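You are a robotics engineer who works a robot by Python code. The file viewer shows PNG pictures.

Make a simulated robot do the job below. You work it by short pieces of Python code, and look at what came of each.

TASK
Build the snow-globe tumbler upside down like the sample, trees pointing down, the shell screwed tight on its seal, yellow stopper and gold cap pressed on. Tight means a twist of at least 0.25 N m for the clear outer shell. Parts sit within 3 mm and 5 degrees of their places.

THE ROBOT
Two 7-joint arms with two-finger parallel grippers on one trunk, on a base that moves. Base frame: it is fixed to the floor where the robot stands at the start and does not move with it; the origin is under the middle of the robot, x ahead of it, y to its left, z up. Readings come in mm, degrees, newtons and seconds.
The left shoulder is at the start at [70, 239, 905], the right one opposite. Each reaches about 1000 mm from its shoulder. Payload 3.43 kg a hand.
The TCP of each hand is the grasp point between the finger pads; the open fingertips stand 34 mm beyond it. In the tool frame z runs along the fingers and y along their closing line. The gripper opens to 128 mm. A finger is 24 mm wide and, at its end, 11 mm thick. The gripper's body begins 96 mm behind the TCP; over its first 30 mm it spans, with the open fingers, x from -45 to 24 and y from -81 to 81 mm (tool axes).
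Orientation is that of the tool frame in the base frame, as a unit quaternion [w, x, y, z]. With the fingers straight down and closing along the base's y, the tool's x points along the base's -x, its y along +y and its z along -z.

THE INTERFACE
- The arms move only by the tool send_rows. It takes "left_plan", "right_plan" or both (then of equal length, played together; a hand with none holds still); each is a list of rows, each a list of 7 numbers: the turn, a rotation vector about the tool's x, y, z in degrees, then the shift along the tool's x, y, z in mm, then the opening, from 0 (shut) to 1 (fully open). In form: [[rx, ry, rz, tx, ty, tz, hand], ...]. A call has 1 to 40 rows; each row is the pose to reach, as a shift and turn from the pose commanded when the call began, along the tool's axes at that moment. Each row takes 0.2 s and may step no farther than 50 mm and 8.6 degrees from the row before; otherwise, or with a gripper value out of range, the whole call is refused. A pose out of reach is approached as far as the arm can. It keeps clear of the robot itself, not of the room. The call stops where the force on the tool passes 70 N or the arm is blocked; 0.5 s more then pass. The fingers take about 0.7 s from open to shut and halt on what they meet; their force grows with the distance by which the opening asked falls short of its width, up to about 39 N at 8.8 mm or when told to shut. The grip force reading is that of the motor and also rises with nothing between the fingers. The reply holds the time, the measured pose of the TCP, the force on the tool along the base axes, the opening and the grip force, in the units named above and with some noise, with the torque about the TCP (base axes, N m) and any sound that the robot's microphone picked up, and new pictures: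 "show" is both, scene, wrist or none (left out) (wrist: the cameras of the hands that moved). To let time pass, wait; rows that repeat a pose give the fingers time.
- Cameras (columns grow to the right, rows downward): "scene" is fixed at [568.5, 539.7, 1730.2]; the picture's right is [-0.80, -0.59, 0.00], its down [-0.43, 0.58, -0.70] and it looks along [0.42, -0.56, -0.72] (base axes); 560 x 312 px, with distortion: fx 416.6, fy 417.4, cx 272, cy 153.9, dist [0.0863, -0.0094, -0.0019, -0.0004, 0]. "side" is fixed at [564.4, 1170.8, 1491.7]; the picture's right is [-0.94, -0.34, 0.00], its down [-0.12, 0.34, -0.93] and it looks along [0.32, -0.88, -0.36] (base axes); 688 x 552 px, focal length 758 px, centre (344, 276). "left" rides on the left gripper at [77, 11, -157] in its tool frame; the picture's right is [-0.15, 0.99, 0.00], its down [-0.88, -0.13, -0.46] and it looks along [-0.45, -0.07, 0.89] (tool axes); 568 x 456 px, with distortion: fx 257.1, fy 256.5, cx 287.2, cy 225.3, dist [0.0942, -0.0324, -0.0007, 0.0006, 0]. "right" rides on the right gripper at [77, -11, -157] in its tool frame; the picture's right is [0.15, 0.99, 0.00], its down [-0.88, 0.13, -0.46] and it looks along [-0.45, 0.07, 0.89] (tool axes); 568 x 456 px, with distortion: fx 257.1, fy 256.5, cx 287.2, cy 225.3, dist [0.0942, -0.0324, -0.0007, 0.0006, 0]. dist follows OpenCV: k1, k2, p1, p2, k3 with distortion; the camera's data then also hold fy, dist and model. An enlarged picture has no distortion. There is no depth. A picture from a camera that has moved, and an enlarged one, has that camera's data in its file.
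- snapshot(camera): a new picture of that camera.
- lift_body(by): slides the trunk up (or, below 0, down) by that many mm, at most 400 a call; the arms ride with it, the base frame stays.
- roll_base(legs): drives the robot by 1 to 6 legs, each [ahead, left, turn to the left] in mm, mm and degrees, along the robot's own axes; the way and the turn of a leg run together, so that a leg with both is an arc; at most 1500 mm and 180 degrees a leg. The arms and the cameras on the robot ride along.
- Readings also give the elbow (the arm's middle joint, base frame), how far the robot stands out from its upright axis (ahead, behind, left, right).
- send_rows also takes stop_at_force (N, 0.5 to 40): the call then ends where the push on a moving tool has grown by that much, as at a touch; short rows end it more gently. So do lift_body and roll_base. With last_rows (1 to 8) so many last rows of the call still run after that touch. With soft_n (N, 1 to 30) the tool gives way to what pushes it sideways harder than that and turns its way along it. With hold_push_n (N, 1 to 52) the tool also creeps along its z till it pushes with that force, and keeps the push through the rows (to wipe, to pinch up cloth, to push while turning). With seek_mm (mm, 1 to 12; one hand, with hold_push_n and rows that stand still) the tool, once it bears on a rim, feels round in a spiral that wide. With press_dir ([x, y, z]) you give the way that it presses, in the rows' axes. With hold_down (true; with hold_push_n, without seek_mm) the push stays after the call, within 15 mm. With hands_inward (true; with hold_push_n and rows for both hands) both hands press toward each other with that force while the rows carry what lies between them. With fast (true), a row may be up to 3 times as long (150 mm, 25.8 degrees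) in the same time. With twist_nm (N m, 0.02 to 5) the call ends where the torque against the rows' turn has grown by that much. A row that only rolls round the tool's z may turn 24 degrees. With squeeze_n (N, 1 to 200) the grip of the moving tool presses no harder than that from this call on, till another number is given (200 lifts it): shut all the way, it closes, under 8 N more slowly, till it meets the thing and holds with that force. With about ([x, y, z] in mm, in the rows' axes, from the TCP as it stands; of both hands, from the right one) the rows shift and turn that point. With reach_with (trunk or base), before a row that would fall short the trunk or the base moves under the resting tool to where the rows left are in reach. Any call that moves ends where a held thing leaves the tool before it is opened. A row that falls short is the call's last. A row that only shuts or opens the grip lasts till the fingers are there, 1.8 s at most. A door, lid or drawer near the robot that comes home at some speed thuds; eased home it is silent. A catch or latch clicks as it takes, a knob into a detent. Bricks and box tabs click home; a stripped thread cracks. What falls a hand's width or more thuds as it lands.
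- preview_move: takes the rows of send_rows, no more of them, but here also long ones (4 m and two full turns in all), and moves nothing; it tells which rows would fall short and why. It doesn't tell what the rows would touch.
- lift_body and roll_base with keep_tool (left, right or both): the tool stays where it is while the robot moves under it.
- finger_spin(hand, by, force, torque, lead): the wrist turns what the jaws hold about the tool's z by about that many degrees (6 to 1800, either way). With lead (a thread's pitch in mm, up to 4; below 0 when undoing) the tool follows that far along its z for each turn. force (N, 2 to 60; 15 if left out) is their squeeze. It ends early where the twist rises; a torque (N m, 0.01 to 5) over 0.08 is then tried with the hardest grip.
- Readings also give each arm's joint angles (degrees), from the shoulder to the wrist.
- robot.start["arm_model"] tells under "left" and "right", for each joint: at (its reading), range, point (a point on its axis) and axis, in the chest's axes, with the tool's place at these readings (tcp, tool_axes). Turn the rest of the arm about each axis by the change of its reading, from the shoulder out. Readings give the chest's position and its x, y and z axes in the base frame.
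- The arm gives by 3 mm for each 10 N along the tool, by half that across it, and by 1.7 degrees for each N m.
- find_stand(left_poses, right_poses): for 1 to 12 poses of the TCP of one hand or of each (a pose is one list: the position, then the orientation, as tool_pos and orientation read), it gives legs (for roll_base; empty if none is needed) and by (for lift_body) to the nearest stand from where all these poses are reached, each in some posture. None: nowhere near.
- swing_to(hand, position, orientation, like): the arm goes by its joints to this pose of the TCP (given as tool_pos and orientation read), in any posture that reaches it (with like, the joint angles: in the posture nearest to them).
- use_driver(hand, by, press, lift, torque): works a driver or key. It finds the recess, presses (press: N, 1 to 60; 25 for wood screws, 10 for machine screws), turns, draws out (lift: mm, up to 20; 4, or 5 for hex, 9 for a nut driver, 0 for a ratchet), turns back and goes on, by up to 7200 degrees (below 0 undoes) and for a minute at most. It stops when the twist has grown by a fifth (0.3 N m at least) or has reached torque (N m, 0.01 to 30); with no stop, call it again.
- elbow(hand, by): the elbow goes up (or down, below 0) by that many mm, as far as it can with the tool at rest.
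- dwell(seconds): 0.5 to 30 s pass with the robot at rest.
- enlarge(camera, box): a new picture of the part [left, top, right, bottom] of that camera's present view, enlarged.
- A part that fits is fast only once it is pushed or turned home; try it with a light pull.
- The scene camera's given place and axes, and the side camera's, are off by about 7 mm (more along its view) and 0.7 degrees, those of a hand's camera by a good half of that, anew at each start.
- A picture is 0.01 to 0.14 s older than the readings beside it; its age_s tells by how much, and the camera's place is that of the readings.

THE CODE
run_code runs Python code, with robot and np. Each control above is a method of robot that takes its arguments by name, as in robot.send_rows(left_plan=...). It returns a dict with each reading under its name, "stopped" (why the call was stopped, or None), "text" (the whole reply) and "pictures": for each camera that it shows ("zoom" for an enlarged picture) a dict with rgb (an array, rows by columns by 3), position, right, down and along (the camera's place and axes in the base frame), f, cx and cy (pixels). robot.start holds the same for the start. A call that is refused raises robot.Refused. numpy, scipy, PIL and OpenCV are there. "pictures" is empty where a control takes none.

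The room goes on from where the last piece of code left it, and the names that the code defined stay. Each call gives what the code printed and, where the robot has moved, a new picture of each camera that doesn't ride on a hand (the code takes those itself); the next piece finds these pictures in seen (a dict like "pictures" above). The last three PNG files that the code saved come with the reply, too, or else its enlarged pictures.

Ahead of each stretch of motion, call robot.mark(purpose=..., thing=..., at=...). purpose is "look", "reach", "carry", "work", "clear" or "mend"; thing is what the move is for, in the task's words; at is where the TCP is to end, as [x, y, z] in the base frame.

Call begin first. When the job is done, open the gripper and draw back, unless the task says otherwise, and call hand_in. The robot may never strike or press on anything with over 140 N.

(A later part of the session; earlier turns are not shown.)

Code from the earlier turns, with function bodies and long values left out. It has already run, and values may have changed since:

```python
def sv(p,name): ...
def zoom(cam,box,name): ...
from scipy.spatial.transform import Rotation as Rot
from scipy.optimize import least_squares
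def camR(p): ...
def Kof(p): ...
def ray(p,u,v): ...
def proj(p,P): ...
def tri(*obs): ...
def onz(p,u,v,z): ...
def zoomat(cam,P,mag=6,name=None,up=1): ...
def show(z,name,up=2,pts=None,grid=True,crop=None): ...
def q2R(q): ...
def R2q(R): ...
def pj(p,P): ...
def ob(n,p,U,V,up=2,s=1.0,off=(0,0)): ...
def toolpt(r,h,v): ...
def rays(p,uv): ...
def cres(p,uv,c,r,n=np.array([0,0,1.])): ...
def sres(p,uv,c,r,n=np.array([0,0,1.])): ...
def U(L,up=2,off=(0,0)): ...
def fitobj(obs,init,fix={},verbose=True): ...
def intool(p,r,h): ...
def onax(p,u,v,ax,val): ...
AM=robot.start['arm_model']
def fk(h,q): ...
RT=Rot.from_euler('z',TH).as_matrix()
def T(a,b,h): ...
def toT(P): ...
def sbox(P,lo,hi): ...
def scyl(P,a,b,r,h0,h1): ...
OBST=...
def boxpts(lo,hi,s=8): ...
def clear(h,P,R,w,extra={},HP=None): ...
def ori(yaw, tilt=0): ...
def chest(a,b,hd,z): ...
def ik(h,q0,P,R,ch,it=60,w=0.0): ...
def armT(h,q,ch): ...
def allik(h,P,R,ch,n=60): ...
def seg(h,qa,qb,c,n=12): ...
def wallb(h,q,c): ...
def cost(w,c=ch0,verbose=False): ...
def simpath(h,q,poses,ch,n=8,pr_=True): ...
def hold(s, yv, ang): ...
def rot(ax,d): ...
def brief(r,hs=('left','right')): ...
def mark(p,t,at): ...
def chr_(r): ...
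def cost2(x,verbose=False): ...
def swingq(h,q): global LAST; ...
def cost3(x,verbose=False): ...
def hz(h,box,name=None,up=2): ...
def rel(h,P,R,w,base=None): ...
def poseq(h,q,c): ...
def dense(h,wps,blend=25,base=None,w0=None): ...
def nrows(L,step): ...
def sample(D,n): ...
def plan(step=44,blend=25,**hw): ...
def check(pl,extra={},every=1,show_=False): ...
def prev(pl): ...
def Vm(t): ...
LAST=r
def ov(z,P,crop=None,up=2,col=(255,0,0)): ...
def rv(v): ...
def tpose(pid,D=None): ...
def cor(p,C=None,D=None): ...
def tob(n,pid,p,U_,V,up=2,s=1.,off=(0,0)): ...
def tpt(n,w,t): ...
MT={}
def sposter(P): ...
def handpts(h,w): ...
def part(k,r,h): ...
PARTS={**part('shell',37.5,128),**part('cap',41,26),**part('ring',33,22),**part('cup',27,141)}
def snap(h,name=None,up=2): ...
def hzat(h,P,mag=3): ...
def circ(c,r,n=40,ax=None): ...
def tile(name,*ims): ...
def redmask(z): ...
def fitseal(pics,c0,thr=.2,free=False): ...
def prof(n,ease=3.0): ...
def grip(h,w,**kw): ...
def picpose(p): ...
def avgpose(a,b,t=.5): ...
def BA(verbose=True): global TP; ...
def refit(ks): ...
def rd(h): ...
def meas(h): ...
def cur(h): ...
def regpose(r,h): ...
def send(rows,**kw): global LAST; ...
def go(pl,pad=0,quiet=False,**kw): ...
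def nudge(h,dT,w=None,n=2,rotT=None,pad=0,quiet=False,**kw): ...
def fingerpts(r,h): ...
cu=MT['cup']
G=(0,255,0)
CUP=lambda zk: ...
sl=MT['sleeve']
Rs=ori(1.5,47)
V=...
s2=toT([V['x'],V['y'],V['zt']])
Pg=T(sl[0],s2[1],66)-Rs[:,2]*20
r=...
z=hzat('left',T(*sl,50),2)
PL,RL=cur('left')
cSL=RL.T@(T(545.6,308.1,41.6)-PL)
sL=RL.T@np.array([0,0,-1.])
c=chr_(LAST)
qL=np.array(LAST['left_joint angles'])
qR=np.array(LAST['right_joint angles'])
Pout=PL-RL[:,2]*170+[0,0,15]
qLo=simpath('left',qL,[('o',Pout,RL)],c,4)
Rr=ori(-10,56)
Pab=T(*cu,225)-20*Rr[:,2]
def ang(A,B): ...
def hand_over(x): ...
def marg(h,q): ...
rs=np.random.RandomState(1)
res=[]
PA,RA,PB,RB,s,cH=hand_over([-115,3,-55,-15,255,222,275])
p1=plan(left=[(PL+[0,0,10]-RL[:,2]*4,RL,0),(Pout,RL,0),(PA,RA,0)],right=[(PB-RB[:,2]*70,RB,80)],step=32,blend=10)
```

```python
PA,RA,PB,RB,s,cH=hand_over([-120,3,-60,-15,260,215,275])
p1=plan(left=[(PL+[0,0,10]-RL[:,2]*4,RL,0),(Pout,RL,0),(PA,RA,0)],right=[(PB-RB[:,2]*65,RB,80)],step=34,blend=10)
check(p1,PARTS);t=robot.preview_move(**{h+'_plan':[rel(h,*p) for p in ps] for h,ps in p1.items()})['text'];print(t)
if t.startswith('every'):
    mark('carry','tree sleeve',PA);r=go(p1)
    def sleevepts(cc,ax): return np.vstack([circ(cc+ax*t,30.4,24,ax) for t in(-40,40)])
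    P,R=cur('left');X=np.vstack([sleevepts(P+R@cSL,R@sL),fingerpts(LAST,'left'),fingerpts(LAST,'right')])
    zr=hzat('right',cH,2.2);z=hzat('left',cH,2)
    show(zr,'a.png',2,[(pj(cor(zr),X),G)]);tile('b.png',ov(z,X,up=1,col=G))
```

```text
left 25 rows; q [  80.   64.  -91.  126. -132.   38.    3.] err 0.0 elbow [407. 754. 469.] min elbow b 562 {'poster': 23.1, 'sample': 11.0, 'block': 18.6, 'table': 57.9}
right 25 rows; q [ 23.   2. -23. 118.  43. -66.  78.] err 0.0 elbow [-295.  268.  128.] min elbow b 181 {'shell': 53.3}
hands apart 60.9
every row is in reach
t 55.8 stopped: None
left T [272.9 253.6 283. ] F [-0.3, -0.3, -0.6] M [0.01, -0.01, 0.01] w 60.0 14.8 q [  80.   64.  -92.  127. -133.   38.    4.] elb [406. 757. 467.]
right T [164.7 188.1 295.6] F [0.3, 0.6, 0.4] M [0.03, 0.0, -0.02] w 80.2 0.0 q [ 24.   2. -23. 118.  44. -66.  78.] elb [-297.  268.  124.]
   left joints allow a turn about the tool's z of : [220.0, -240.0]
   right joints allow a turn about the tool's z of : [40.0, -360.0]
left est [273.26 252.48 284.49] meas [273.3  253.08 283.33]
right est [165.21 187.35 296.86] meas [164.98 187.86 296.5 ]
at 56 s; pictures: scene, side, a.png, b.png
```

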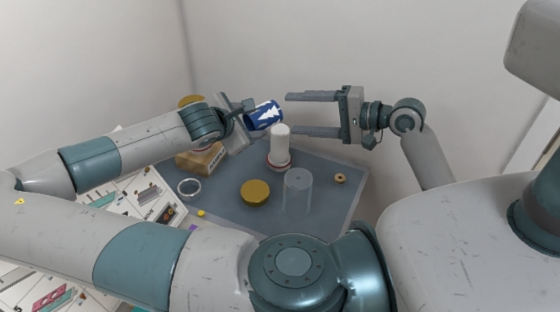

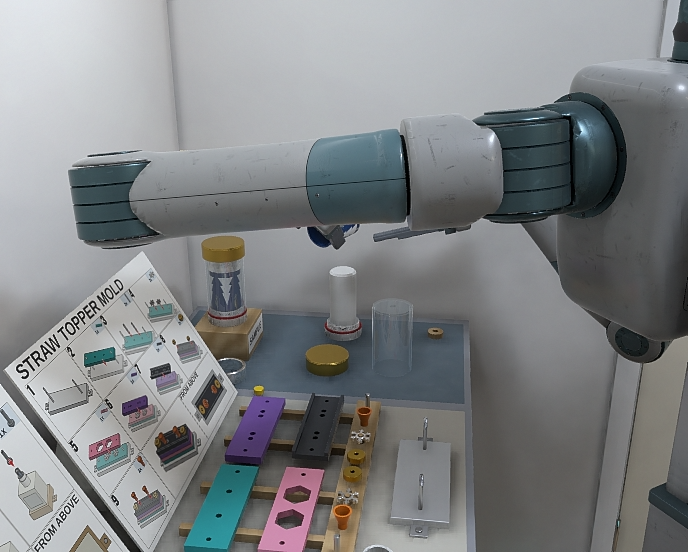

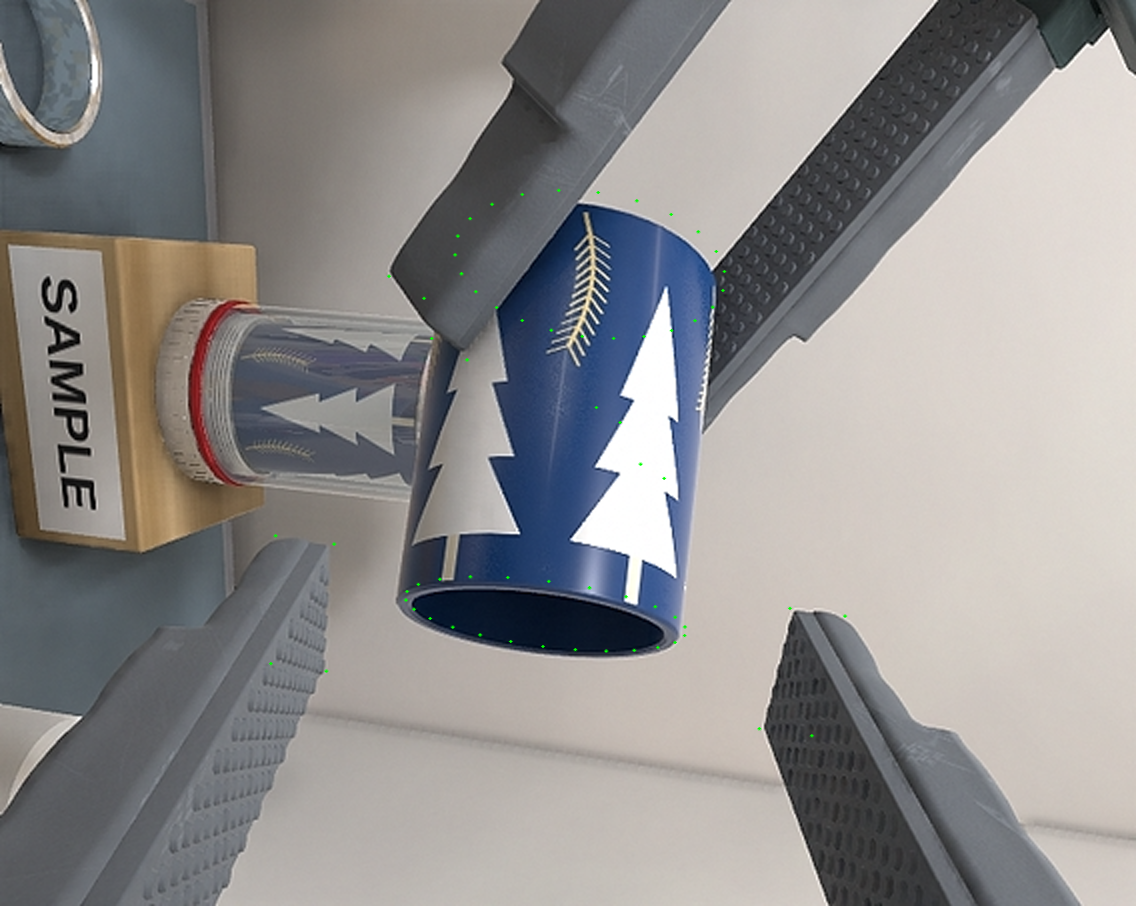

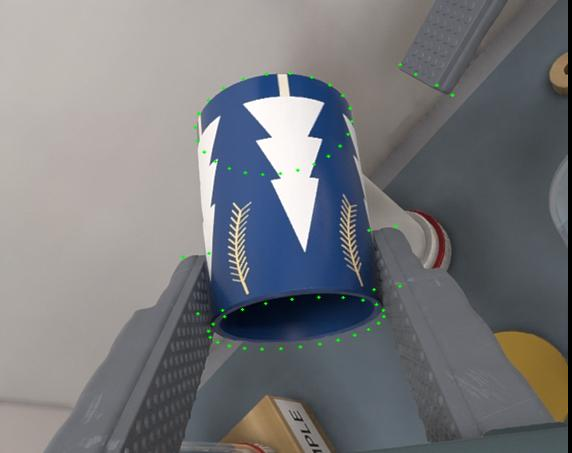

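```python
def fitcyl(obs,c0,n0,r,L,freeL=False):
    n0=n0/np.linalg.norm(n0);e1=np.cross(n0,[.3,.5,.8]);e1/=np.linalg.norm(e1);e2=np.cross(n0,e1);ob_=[(cor(p),uv,e) for p,uv,e in obs]
    def un(x):
        n=n0+e1*x[3]/100+e2*x[4]/100;return x[:3],n/np.linalg.norm(n),(x[5] if freeL else L)
    def f(x):
        cc,n,l=un(x);return np.concatenate([sres(p,uv,cc,r,n) if e==0 else cres(p,uv,cc+n*e*l/2,r,n) for p,uv,e in ob_]+[[(x[5]-L)/3]])
    so=least_squares(f,np.r_[c0,0,0,L]);cc,n,l=un(so.x);print('cyl',toT(cc),'shift',(cc-c0)@RT,'axis change',np.degrees(np.cross(n0,n))@RT,'L',round(l,1),'rms',np.sqrt(np.mean(so.fun**2)).round(2));return cc,n,l
cc,n,l=fitcyl([(zr,U([(397,600),(680,637),(540,653),(545,587),(470,640),(620,657)]),1),(zr,U([(411,500),(421,410),(692,510),(700,440)]),0),(zr,U([(600,206),(670,228),(705,258)]),-1),
 (z,U([(275,73),(230,82),(325,80)],1),1),(z,U([(199,150),(206,240),(360,160),(371,225)],1),0),(z,U([(290,342),(240,342),(345,333),(300,292)],1),-1)],P+R@cSL,R@sL,30.4,80,True)
RB=hold(-n,cur('right')[1][:,1],56);PB=cc+24*n-20*RB[:,2]
p1=plan(right=[(PB,RB,80)],step=22);check(p1)
mark('reach','tree sleeve',PB);r=go(p1,pad=1)
zr=hzat('right',cH,2);X=np.vstack([sleevepts(cc,n),fingerpts(LAST,'right')]);show(zr,'a.png',2,[(pj(cor(zr),X),G)])
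```

```text
cyl [258.96 213.5  273.04] shift [-1.01 -1.78 -1.48] axis change [-0.25  0.14 -0.16] L 79.2 rms 0.69
right 5 rows; q [ 26.  -3. -26. 109.  40. -61.  75.] err 0.0 elbow [-251.  279.  135.] min elbow b 269 {}
hands apart 31.7
t 57.2 stopped: None
right T [226.7 188.8 279.2] F [-1.4, 0.3, 0.2] M [-0.01, -0.01, 0.0] w 80.2 0.1 q [ 26.  -2. -26. 108.  41. -61.  75.] elb [-252.  276.  136.]
   right joints allow a turn about the tool's z of : [20.0, -360.0]
right est [227.46 190.84 279.51] meas [227.24 189.45 279.97]
at 57 s; pictures: scene, side, a.png
```

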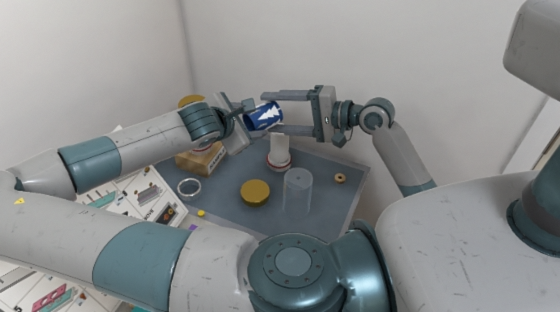

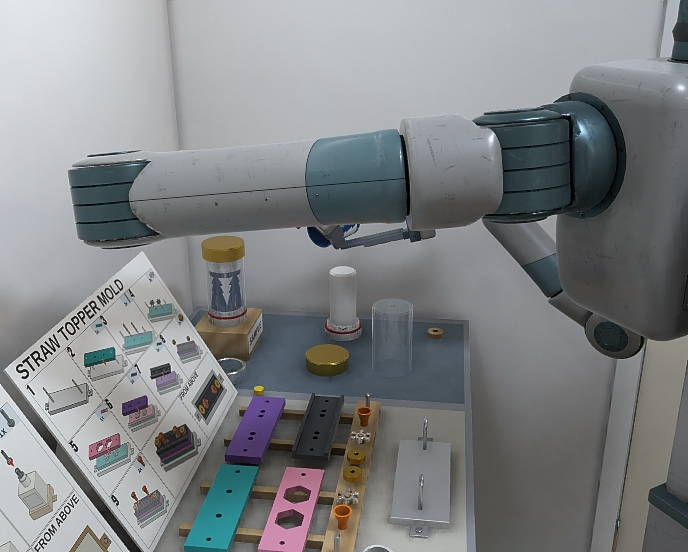

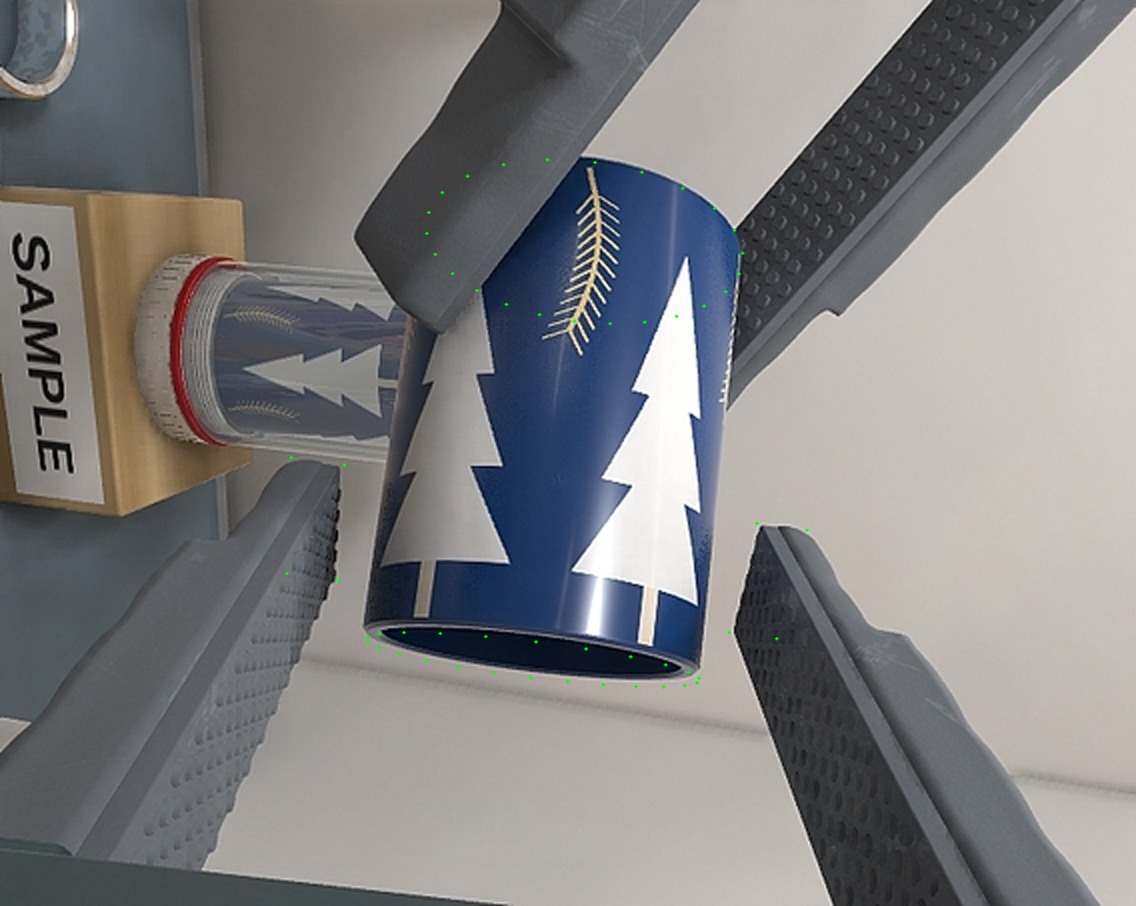

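```python
r=grip('right',0,squeeze_n=15)
if 57<r['right_grip_width']<63:
    mark('clear','tree sleeve',cur('left')[0]-55*cur('left')[1][:,2]);r=grip('left',84)
zr=hzat('right',cH,2);zr0=zr;show(zr,'a.png',2)
rg_=MT['ring'];HP=handpts('left',84)
for yaw in range(-70,100,15): print(yaw,{k:v for k,v in clear('left',T(*rg_,41),ori(yaw),84,HP=HP).items() if v<30 and k!='table'})
```

```text
t 58.8 stopped: None
right T [227.1 191.3 279.5] F [0.1, -0.4, -0.5] M [-0.05, -0.01, 0.06] w 60.0 13.7 q [ 26.  -3. -26. 108.  40. -61.  76.] elb [-251.  276.  136.]
   left_mean force : [0.1, 0.0, -0.11]
   right_mean force : [-0.25, 0.01, 0.02]
   right joints allow a turn about the tool's z of : [20.0, -360.0]
right est [227.41 190.87 279.5 ]
t 59.4 stopped: None
left T [273.3 253.9 283.2] F [0.1, -0.2, -0.5] M [-0.01, -0.05, 0.03] w 84.0 0.0 q [  80.   64.  -92.  127. -133.   38.    4.] elb [406. 757. 466.]
   left_mean force : [0.53, 0.64, 0.17]
   right_mean force : [-0.4, -0.54, 0.15]
   left joints allow a turn about the tool's z of : [220.0, -240.0]
left est [273.21 252.57 284.46]
-70 {'poster': 16.2}
-55 {'poster': 4.5, 'block': 27.4}
-40 {'poster': 7.2, 'block': 12.7}
-25 {'poster': 3.9, 'sample': 26.3, 'block': 6.0}
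-10 {'poster': 2.5, 'sample': 18.9, 'block': 4.7}
5 {'poster': 3.0, 'sample': 21.2, 'block': 5.2}
20 {'poster': 3.0, 'sample': 22.7, 'block': 5.1}
35 {'poster': 10.2, 'sample': 18.5, 'block': 9.1}
50 {'poster': 18.7, 'sample': 22.8, 'block': 16.8}
65 {'poster': 26.7, 'block': 27.8}
80 {'poster': 22.7, 'sample': 17.9}
95 {'poster': 24.5, 'sample': -4.4}
at 59 s; pictures: scene, side, a.png
```

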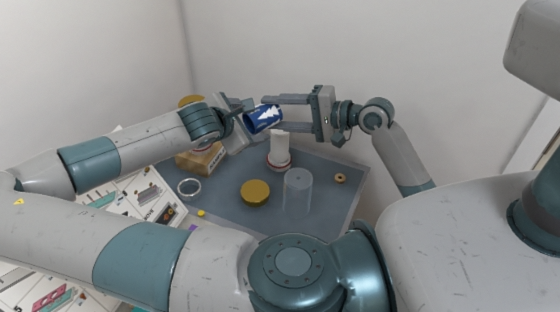

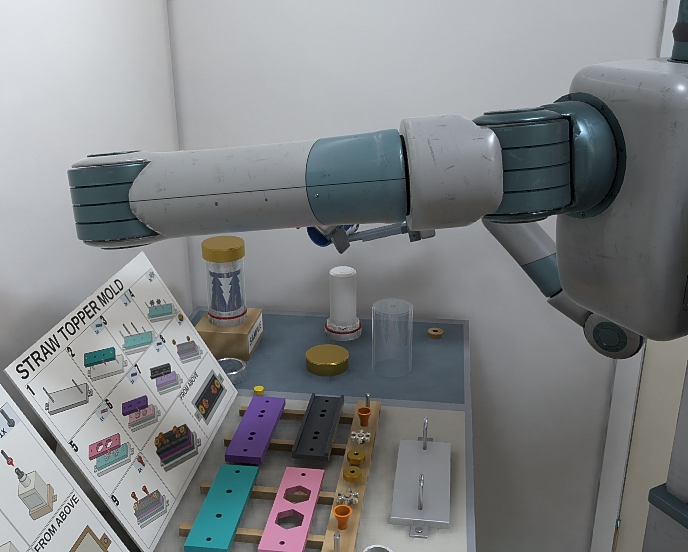

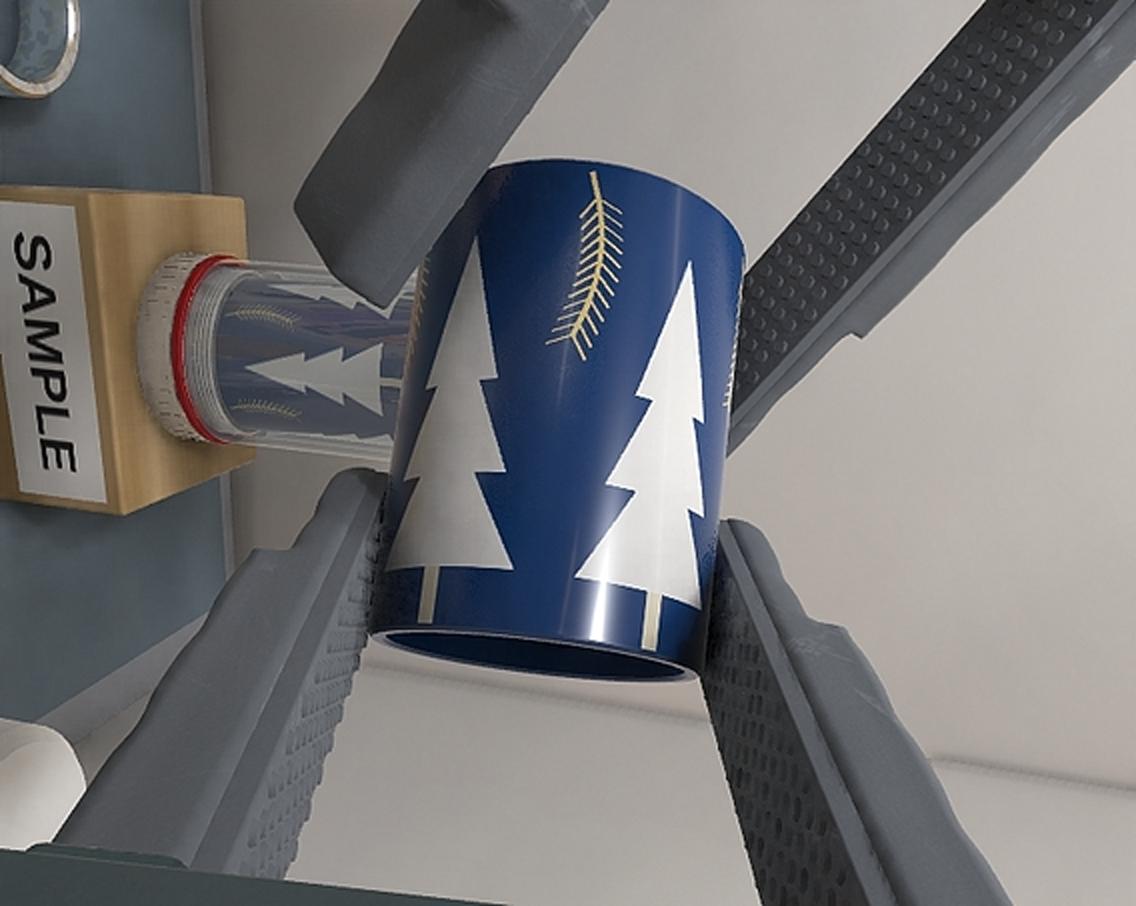

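```python
cc,n,l=fitcyl([(zr,U([(369,634),(705,673),(530,674),(540,632)]),1),(zr,U([(380,560),(392,450),(402,375),(725,480),(734,400)]),0),(zr,U([(560,157),(500,165),(640,172),(700,200),(735,230)]),-1)],cc,n,30.4,79.5,True)
PR,RR=cur('right');cSR=RR.T@(cc-PR);nR=RR.T@n;print(cSR,nR,np.degrees(np.arctan2(-nR[0],-nR[2])))
Rr=ori(-10,56);Pab=T(*cu,191)-Rr@cSR
PL,RL=cur('left');Rg=ori(62)
p1=plan(left=[(PL-RL[:,2]*75,RL,84),(T(400,335,200),Rg,84),(T(*rg_,120),Rg,84),(T(*rg_,85),Rg,84)],
        right=[(PR+n*35,RR,0),(Pab+[0,0,35],Rr,0),(Pab,Rr,0)],step=38,blend=14)
check(p1,PARTS,show_=True);prev(p1)
from scipy.spatial import cKDTree
for (P,R,w),(P2,R2_,w2) in zip(p1['right'],p1['left']):
    Xb=np.vstack([circ(P+R@(cSR+nR*t),30.5,24,R@nR) for t in(-40,-20,0,40)]);print(round(PARTS['cup'](toT(Xb)).min()),round(cKDTree(handpts('left',w2)@R2_.T+P2).query(Xb)[0].min()),end='; ')
```

```text
cyl [255.86 214.59 274.14] shift [-3.1  1.1  1.1] axis change [-0.99  0.55 -0.43] L 77.0 rms 0.73
[21.74 -0.02 30.47] [-0.82  0.02 -0.57] 55.24339403577186
0 [  81.   65.  -92.  128. -132.   39.    4.] [[409.0, 765.0, 471.0], [282.0, 454.0, 434.0], [272.0, 265.0, 293.0]]
3 [  88.   72.  -93.  132. -119.   42.   -4.] [[401.0, 816.0, 496.0], [291.0, 497.0, 475.0], [284.0, 317.0, 322.0]]
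6 [  91.   67.  -96.  124. -106.   55.  -11.] [[409.0, 780.0, 506.0], [322.0, 454.0, 480.0], [321.0, 324.0, 283.0]]
9 [ 92.  61. -99. 112. -97.  67. -15.] [[413.0, 732.0, 510.0], [357.0, 401.0, 469.0], [359.0, 331.0, 244.0]]
12 [  92.   53. -103.   97.  -91.   77.  -20.] [[412.0, 674.0, 506.0], [397.0, 343.0, 439.0], [397.0, 337.0, 203.0]]
15 [  85.   48. -104.   83.  -91.   72.  -28.] [[405.0, 638.0, 468.0], [440.0, 319.0, 360.0], [440.0, 319.0, 124.0]]
18 [  81.   46. -105.   79.  -92.   68.  -30.] [[401.0, 629.0, 449.0], [443.0, 317.0, 324.0], [443.0, 317.0, 88.0]]
left 19 rows; q [  81.   46. -105.   79.  -92.   68.  -30.] err 0.0 elbow [401. 629. 449.] min elbow b 629 {'poster': 37.4, 'sample': 32.1, 'block': 28.6, 'table': 51.0, 'mold': 45.9, 'ring': 30.3}
0 [ 27.  -1. -26. 108.  42. -61.  75.] [[-255.0, 270.0, 137.0], [-7.0, 167.0, 342.0], [222.0, 183.0, 284.0]]
3 [ 32.   4. -28. 106.  45. -62.  66.] [[-268.0, 223.0, 157.0], [-8.0, 137.0, 355.0], [215.0, 155.0, 283.0]]
6 [ 38.   7. -34. 104.  45. -63.  54.] [[-269.0, 183.0, 184.0], [7.0, 128.0, 372.0], [223.0, 143.0, 278.0]]
9 [ 43.  10. -40. 101.  43. -63.  43.] [[-267.0, 151.0, 212.0], [23.0, 126.0, 385.0], [231.0, 130.0, 274.0]]
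12 [ 48.  12. -47. 100.  40. -63.  32.] [[-262.0, 127.0, 240.0], [39.0, 130.0, 394.0], [239.0, 118.0, 269.0]]
15 [ 52.  13. -53.  98.  35. -63.  21.] [[-257.0, 111.0, 263.0], [53.0, 138.0, 394.0], [246.0, 106.0, 263.0]]
18 [ 50.  13. -55.  96.  33. -60.  20.] [[-264.0, 118.0, 249.0], [54.0, 139.0, 361.0], [247.0, 105.0, 230.0]]
right 19 rows; q [ 50.  13. -55.  96.  33. -60.  20.] err 0.0 elbow [-264.  118.  249.] min elbow b 111 {'cup': 56.2}
hands apart 46.5
every row is in reach
115 9; 113 26; 112 59; 106 75; 99 82; 91 92; 80 105; 70 119; 61 136; 53 152; 48 169; 46 178; 44 169; 44 161; 44 156; 43 154; 28 154; 14 155; 10 155;
at 59 s; pictures: scene, side
```

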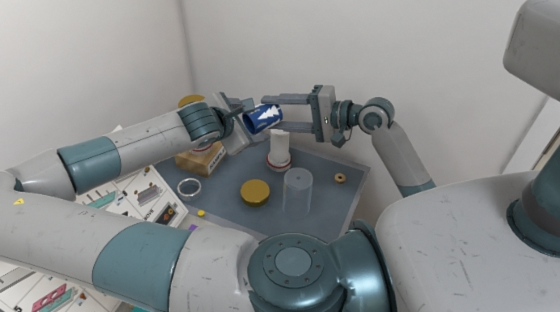

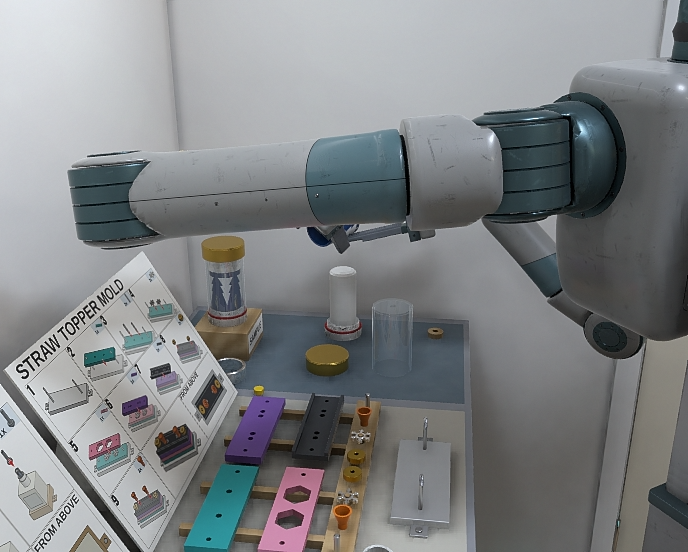

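```python
mark('carry','tree sleeve',T(*cu,71)-Rr@cSR);r=go(p1,pad=1)
P,R=cur('right');X=np.vstack([sleevepts(P+R@cSR,R@nR),circ(CUP('zt'),23.8,24)])
z2=zoomat('side',T(*cu,170),6);z1=zoomat('scene',T(*cu,175),6);zr=hzat('right',T(*cu,150),1.7)
tile('a.png',ov(z2,X,up=2,col=G,crop=(194,26,494,476)),ov(z1,X,up=2,col=G,crop=(160,0,400,312)));show(zr,'b.png',2,[(pj(cor(zr),X),G)])
```

```text
t 63.7 stopped: None
left T [444.7 313.8  84.7] F [-1.5, -0.5, -0.1] M [0.03, 0.02, 0.02] w 84.0 0.2 q [  81.   46. -104.   80.  -92.   69.  -29.] elb [400. 630. 445.]
right T [245.6 101.7 226.3] F [-0.3, -0.6, 0.1] M [-0.01, -0.02, 0.0] w 60.0 13.9 q [ 50.  13. -54.  97.  33. -60.  19.] elb [-268.  119.  245.]
   left joints allow a turn about the tool's z of : [140.0, -200.0]
   right joints allow a turn about the tool's z of : [110.0, -310.0]
left est [444.49 313.8   84.84] meas [444.61 313.13  84.47]
right est [246.28 102.15 226.12] meas [245.46 101.79 226.25]
at 64 s; pictures: scene, side, a.png, b.png
```

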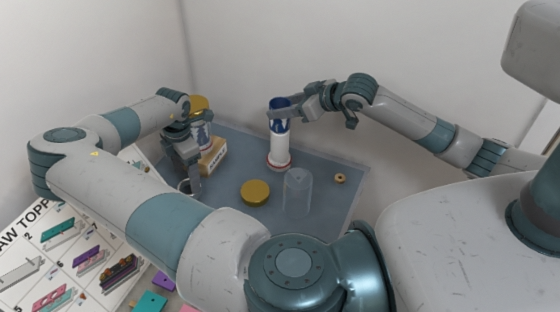

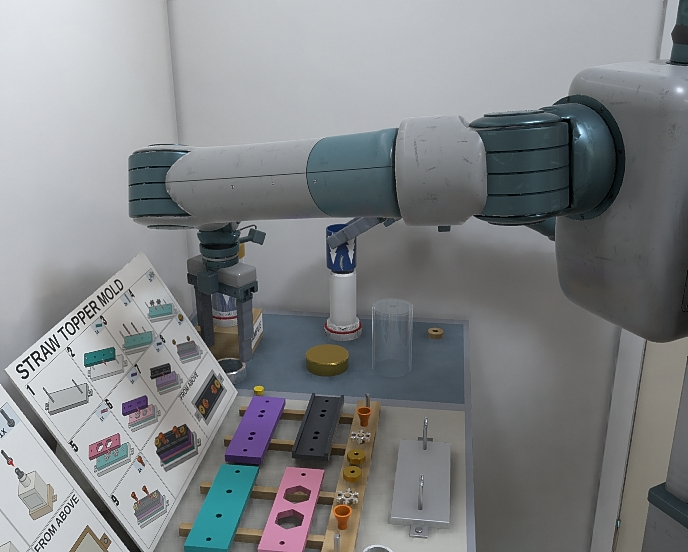

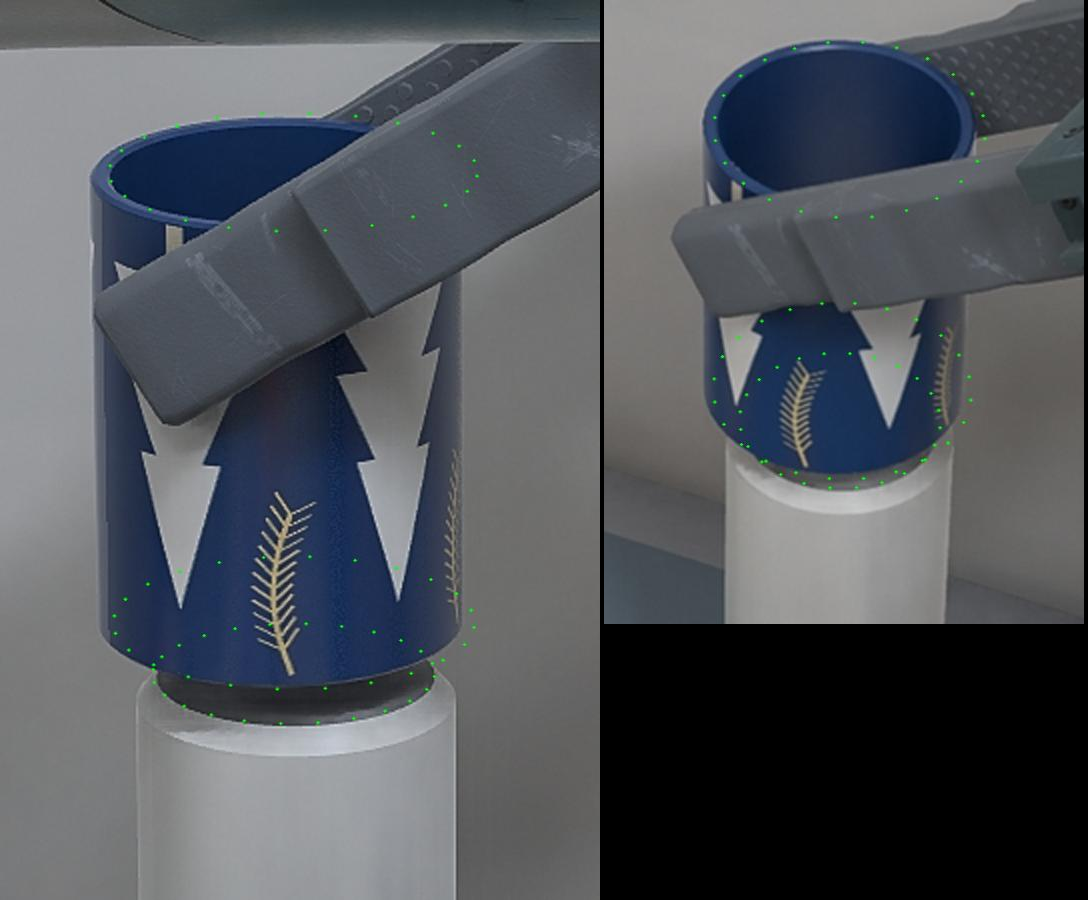

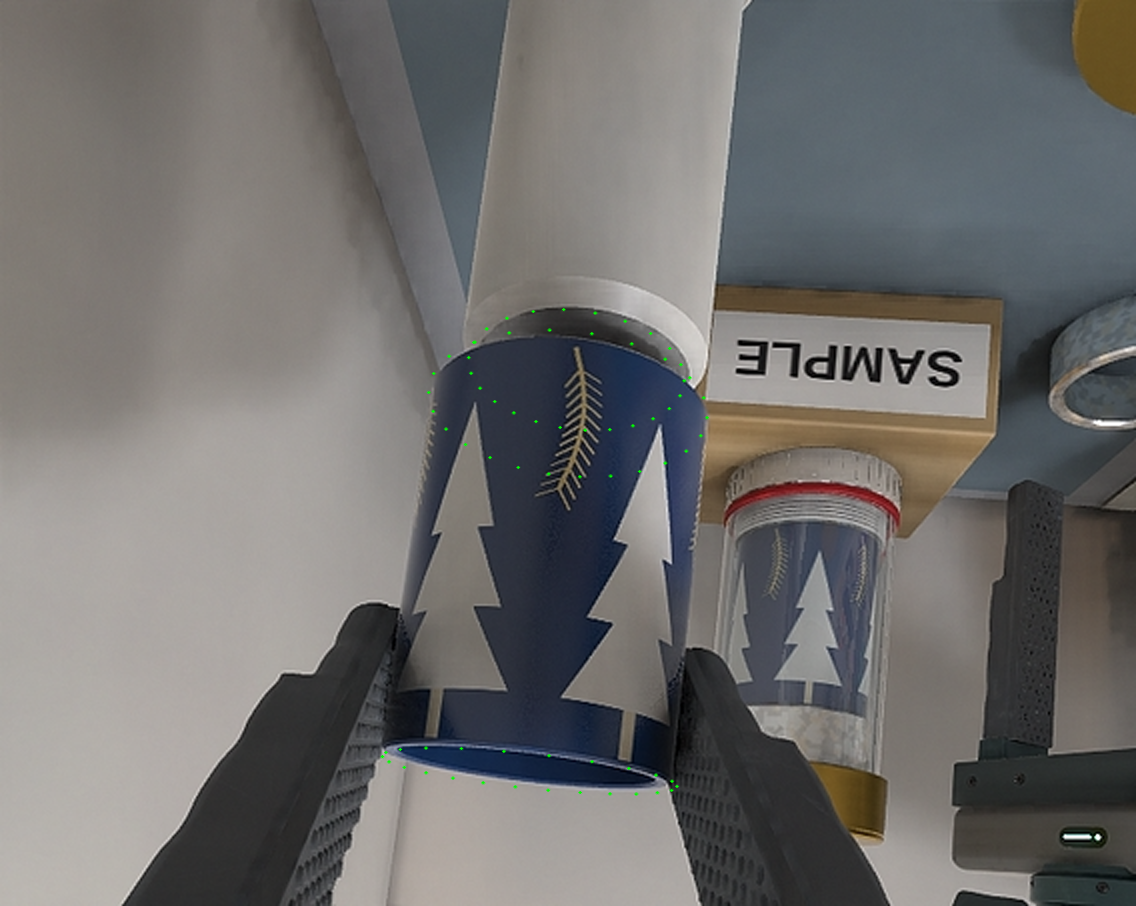

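```python
o2=(194,26);o1=(160,0)
cc,n,l=fitcyl([(z2,U([(91,230),(97,480),(100,610),(461,300),(462,600)],2,o2),0),(z2,U([(280,686),(200,681),(380,673)],2,o2),-1),(z2,U([(280,118),(180,129)],2,o2),1),
 (z1,U([(703-604,160),(704-604,380),(965-604,340),(977-604,145)],2,o1),0),(z1,U([(835-604,473)],2,o1),-1),(z1,U([(838-604,40)],2,o1),1),
 (zr,U([(427,420),(405,570),(702,450),(690,600)]),0)],P+R@cSR,R@nR,30.6,79,True)
print('axis T',np.degrees(n@RT));bot=toT(cc-n*l/2);print('bottom',bot)
def align(h,bottom,n,target):
    P,R=cur(h);Q=Rot.align_vectors([[0,0,1.]],[n])[0].as_matrix();return target+Q@(P-bottom),Q@R
P1,R1_=align('right',cc-n*l/2,n,T(*cu,147))
r=go({'right':[(P1+[0,0,-d],R1_,0) for d in(0,2,5,8,11,14,18,22)]},stop_at_force=3)
z2=zoomat('side',T(*cu,120),5);zr=hzat('right',T(*cu,130),1.7);X=np.vstack([circ(CUP('zf'),38.2,24)])
tile('a.png',ov(z2,X,up=1,col=G,crop=(194,0,494,552)),zr['rgb'])
```

```text
cyl [261.72  99.25 190.47] shift [ 2.56 -0.62 -0.57] axis change [ 0.72  0.59 -0.  ] L 78.6 rms 0.52
axis T [ 0.05  0.38 57.29]
bottom [261.69  98.99 151.16]
t 65.7 stopped: None
right T [244.1 102.5 199.1] F [0.3, -0.4, 0.0] M [-0.02, 0.01, 0.01] w 60.0 13.7 q [ 48.  13. -55.  96.  32. -58.  19.] elb [-276.  129.  232.]
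   right joints allow a turn about the tool's z of : [110.0, -310.0]
right est [244.06 102.7  199.87] meas [244.14 102.9  199.02]
at 66 s; pictures: scene, side, a.png
```

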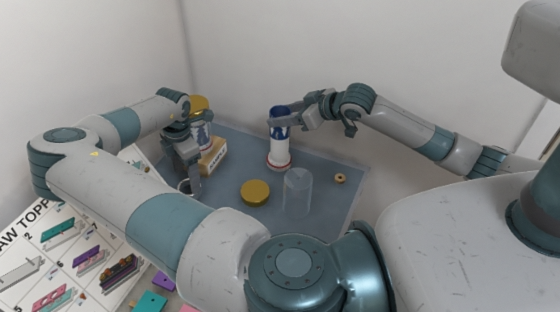

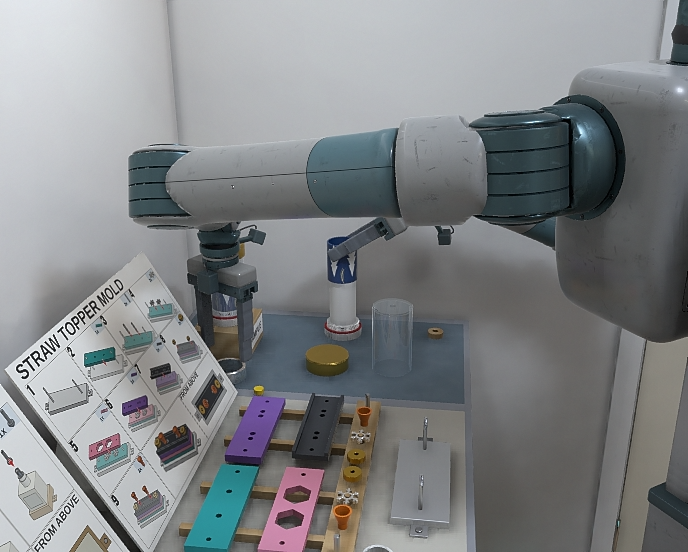

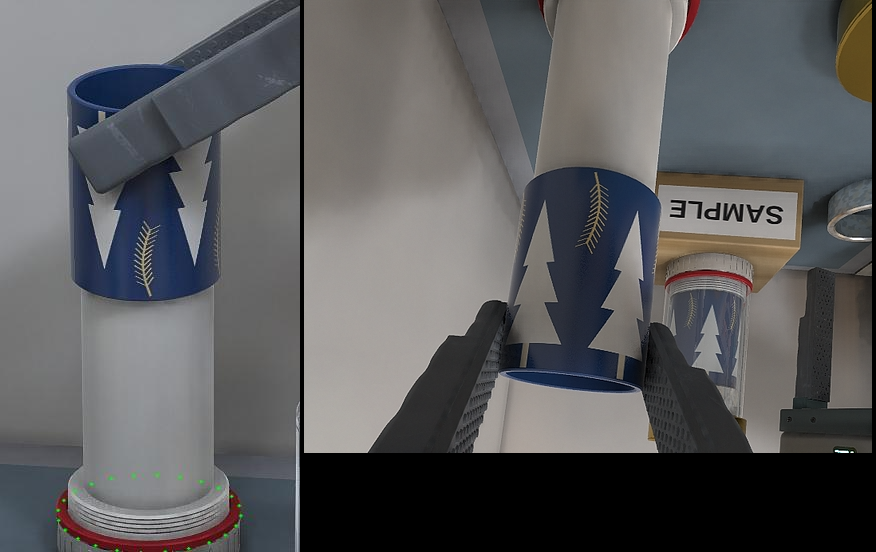

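```python
P,R=cur('right');p1={'right':[(P+RT@[-.3*min(1,d/20),0,-d],R,0) for d in list(np.arange(5,86,5))+[89,91.5,93]]};check(p1,PARTS)
r=go(p1,stop_at_force=4)
z2=zoomat('side',T(*cu,75),6);zr=hzat('right',T(*cu,60),1.7)
tile('a.png',ov(z2,np.vstack([X,circ(CUP('zt'),23.8,24)]),up=2,col=G,crop=(214,20,474,532)),zr['rgb'])
```

```text
right 20 rows; q [ 42.  13. -57.  87.  29. -47.  15.] err 0.0 elbow [-285.  152.  200.] min elbow b 127 {'shell': 25.0, 'cup': 2.9}
hands apart 155.5
t 70.1 stopped: None
right T [242.5 102.3 106.9] F [-0.5, 0.3, -0.5] M [-0.02, -0.01, -0.02] w 60.0 13.2 q [ 42.  13. -57.  87.  28. -46.  16.] elb [-290.  155.  199.]
   right joints allow a turn about the tool's z of : [100.0, -310.0]
right est [243.29 102.51 106.94] meas [242.18 102.06 107.09]
at 70 s; pictures: scene, side, a.png
```

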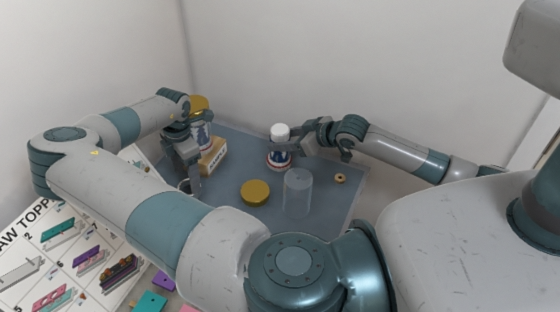

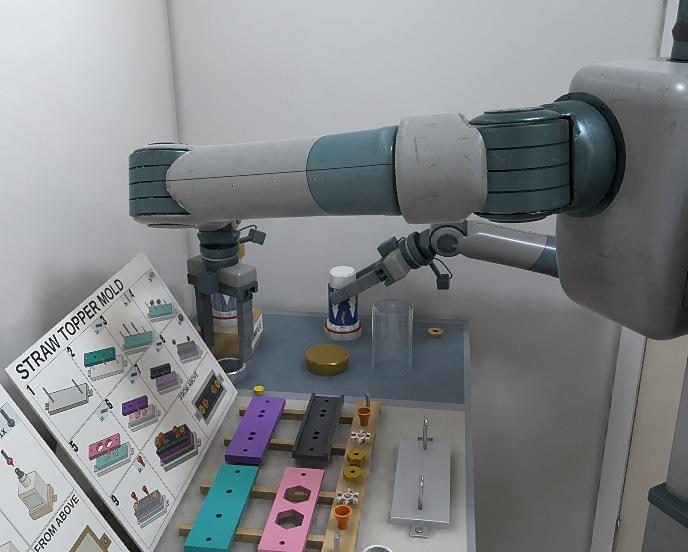

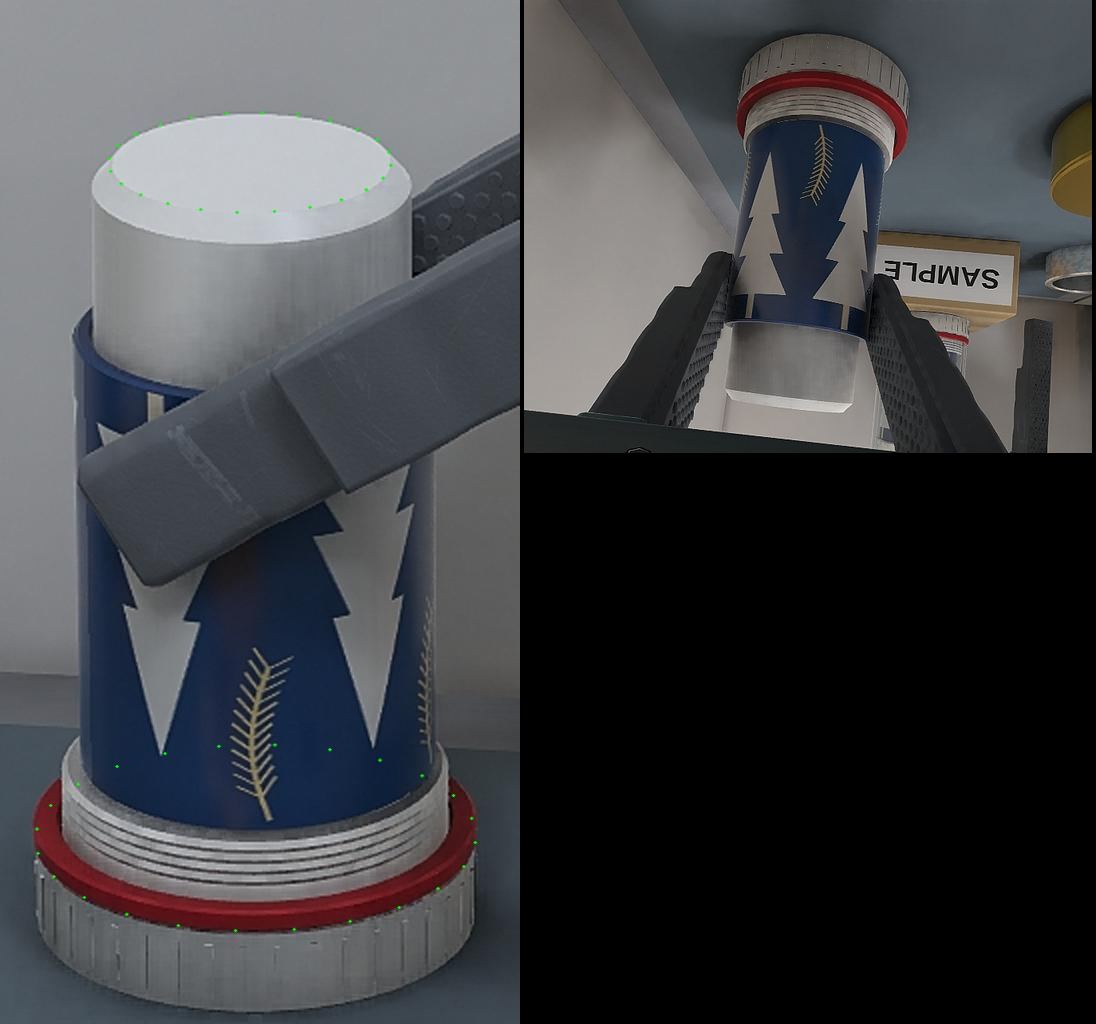

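```python
EX={'wood':lambda P:scyl(P,68.4,90.5,16,0,12),'shell':PARTS['shell'],'spin':lambda P:scyl(P,*cu,63,112,300)}
def flangepose(yaw,beta,short=2,h=4.5):
    R=ori(yaw,beta);f=R[:,2]*[1,1,0];f/=np.linalg.norm(f);return T(*cu,h)-f*short-R@[12,0,34],R
for beta in(56,59,62,65):
    for yaw in(-10,-5):
        P,R=flangepose(yaw,beta);print(beta,yaw,{k:v for k,v in clear('right',P,R,94,EX).items() if v<40},'cam h',toT(handpts('right',94)[-90:]@R.T+P)[:,2].min().round(1))
z=hzat('left',T(*rg_,20),2.5);show(z,'a.png',2,[(pj(cor(z),np.vstack([circ(T(*rg_,24),33,24),circ(T(*rg_,2),33,24),fingerpts(LAST,'left')])),G)],crop=(84,78,484,378))
```

```text
56 -10 {'table': 4.5, 'wood': 33.6, 'shell': 15.5, 'spin': 14.3} cam h 42.1
56 -5 {'table': 4.5, 'wood': 31.5, 'shell': 25.8, 'spin': 14.3} cam h 42.1
59 -10 {'table': 4.5, 'wood': 23.6, 'shell': 14.9, 'spin': 20.6} cam h 31.8
59 -5 {'table': 4.5, 'wood': 21.5, 'shell': 25.8, 'spin': 20.6} cam h 31.8
62 -10 {'table': 4.5, 'wood': 13.7, 'shell': 14.6, 'spin': 26.6} cam h 21.4
62 -5 {'table': 4.5, 'wood': 11.2, 'shell': 25.8, 'spin': 26.6} cam h 21.4
65 -10 {'table': 4.5, 'wood': 5.6, 'shell': 14.5, 'spin': 32.3} cam h 10.0
65 -5 {'table': 4.5, 'wood': 1.7, 'shell': 25.8, 'spin': 32.3} cam h 10.0
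at 70 s; pictures: a.png
```

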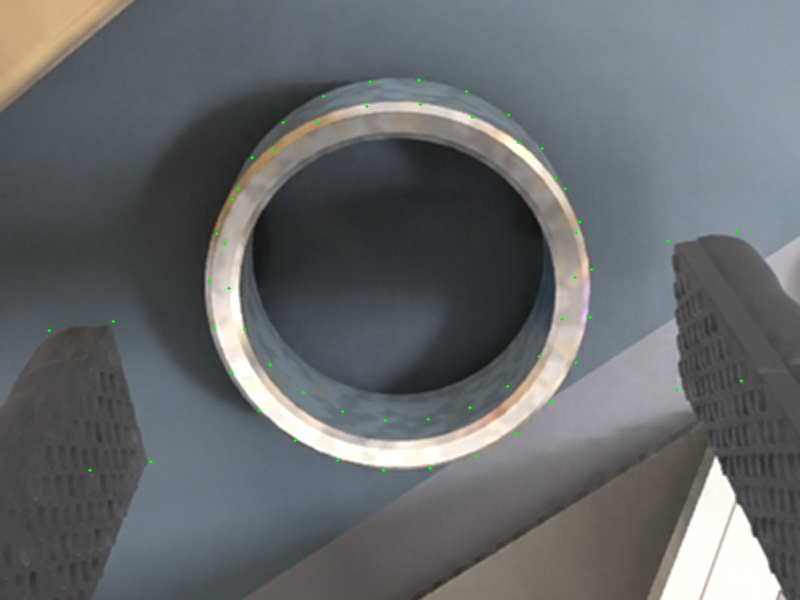

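```python
P,R=cur('right');Hc=handpts('right',60);cam_=Hc[Hc[:,0]>55]
z2=zoomat('side',P+R@[60,0,-165],6);show(z2,'a.png',2,[(pj(cor(z2),cam_@R.T+P),G)],crop=(184,146,524,426))
for h in('left','right'):
    Hc=handpts(h,60);print(h,np.hypot(Hc[:,0],Hc[:,1]).max())
print([(y,clear('left',T(*cu,150),ori(y),75)['wall']) for y in range(30,150,15)])
```

```text
left 99.84660023081125
right 104.0902720615368
[(30, 47.2), (45, 46.6), (60, 30.5), (75, 20.2), (90, 16.4), (105, 16.2), (120, 18.7), (135, 27.9)]
at 70 s; pictures: a.png
```

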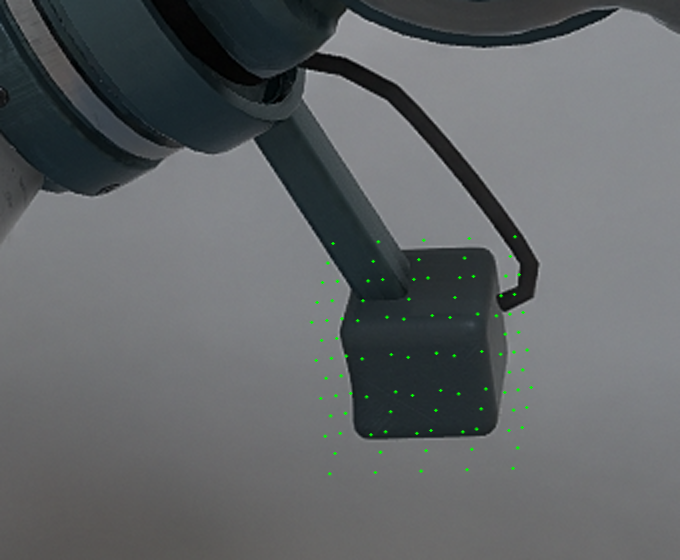

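```python
Pf,Rf=flangepose(-7,59)
mark('clear','tree sleeve',Pf);r=grip('right',94,quiet=True)
p1=plan(left=[(T(rg_[0]+.3,rg_[1],42),Rg,84)],right=[(Pf,Rf,94)],step=22);check(p1,{k:v for k,v in {**PARTS,**EX}.items() if k!='spin'})
mark('reach','silver ring',T(*rg_,42));r=go(p1,pad=1)
if not r['stopped']: r=grip('left',0,squeeze_n=12)
z=hzat('left',T(*rg_,20),2.5);zr=hzat('right',T(*cu,25),2.2);z2=zoomat('side',T(*cu,60),6)
tile('a.png',z['rgb'],zr['rgb'],z2['rgb'][:,200:560])
```

```text
left 7 rows; q [  77.   44. -105.   75.  -93.   65.  -31.] err 0.0 elbow [395. 618. 425.] min elbow b 618 {'poster': 27.3, 'sample': 31.9, 'block': 25.3, 'table': 8.0, 'mold': 42.2, 'ring': 9.1}
right 7 rows; q [ 39.  14. -61.  78.  32. -31.   9.] err 0.0 elbow [-302.  166.  184.] min elbow b 154 {'wall': 55.2, 'table': 4.5, 'shell': 18.5, 'cap': 47.1, 'cup': 19.5, 'wood': 22.4}
hands apart 190.6
t 72.6 stopped: None
left T [444.  315.2  42.4] F [-0.6, 0.6, 1.0] M [0.0, -0.02, 0.0] w 84.0 0.0 q [  77.   45. -104.   76.  -94.   65.  -31.] elb [391. 620. 426.]
right T [236.  104.   32.7] F [-0.2, -1.4, 0.2] M [0.01, -0.02, 0.01] w 94.2 0.1 q [ 38.  13. -60.  78.  31. -31.   8.] elb [-305.  168.  182.]
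   left joints allow a turn about the tool's z of : [140.0, -200.0]
   right joints allow a turn about the tool's z of : [110.0, -320.0]
left est [444.69 314.19  41.96] meas [444.21 315.07  41.57]
right est [234.9  103.23  32.22] meas [235.27 103.65  32.03]
t 74.5 stopped: None
left T [442.9 315.5  41.6] F [-0.5, 0.0, 1.4] M [-0.03, -0.05, -0.03] w 65.7 11.9 q [  77.   45. -104.   76.  -94.   65.  -31.] elb [395. 622. 427.]
   left_mean force : [-0.01, -0.11, 0.34]
   right_mean force : [0.06, -0.05, -0.16]
   left joints allow a turn about the tool's z of : [140.0, -200.0]
left est [444.58 314.27  41.96]
at 75 s; pictures: scene, side, a.png
```

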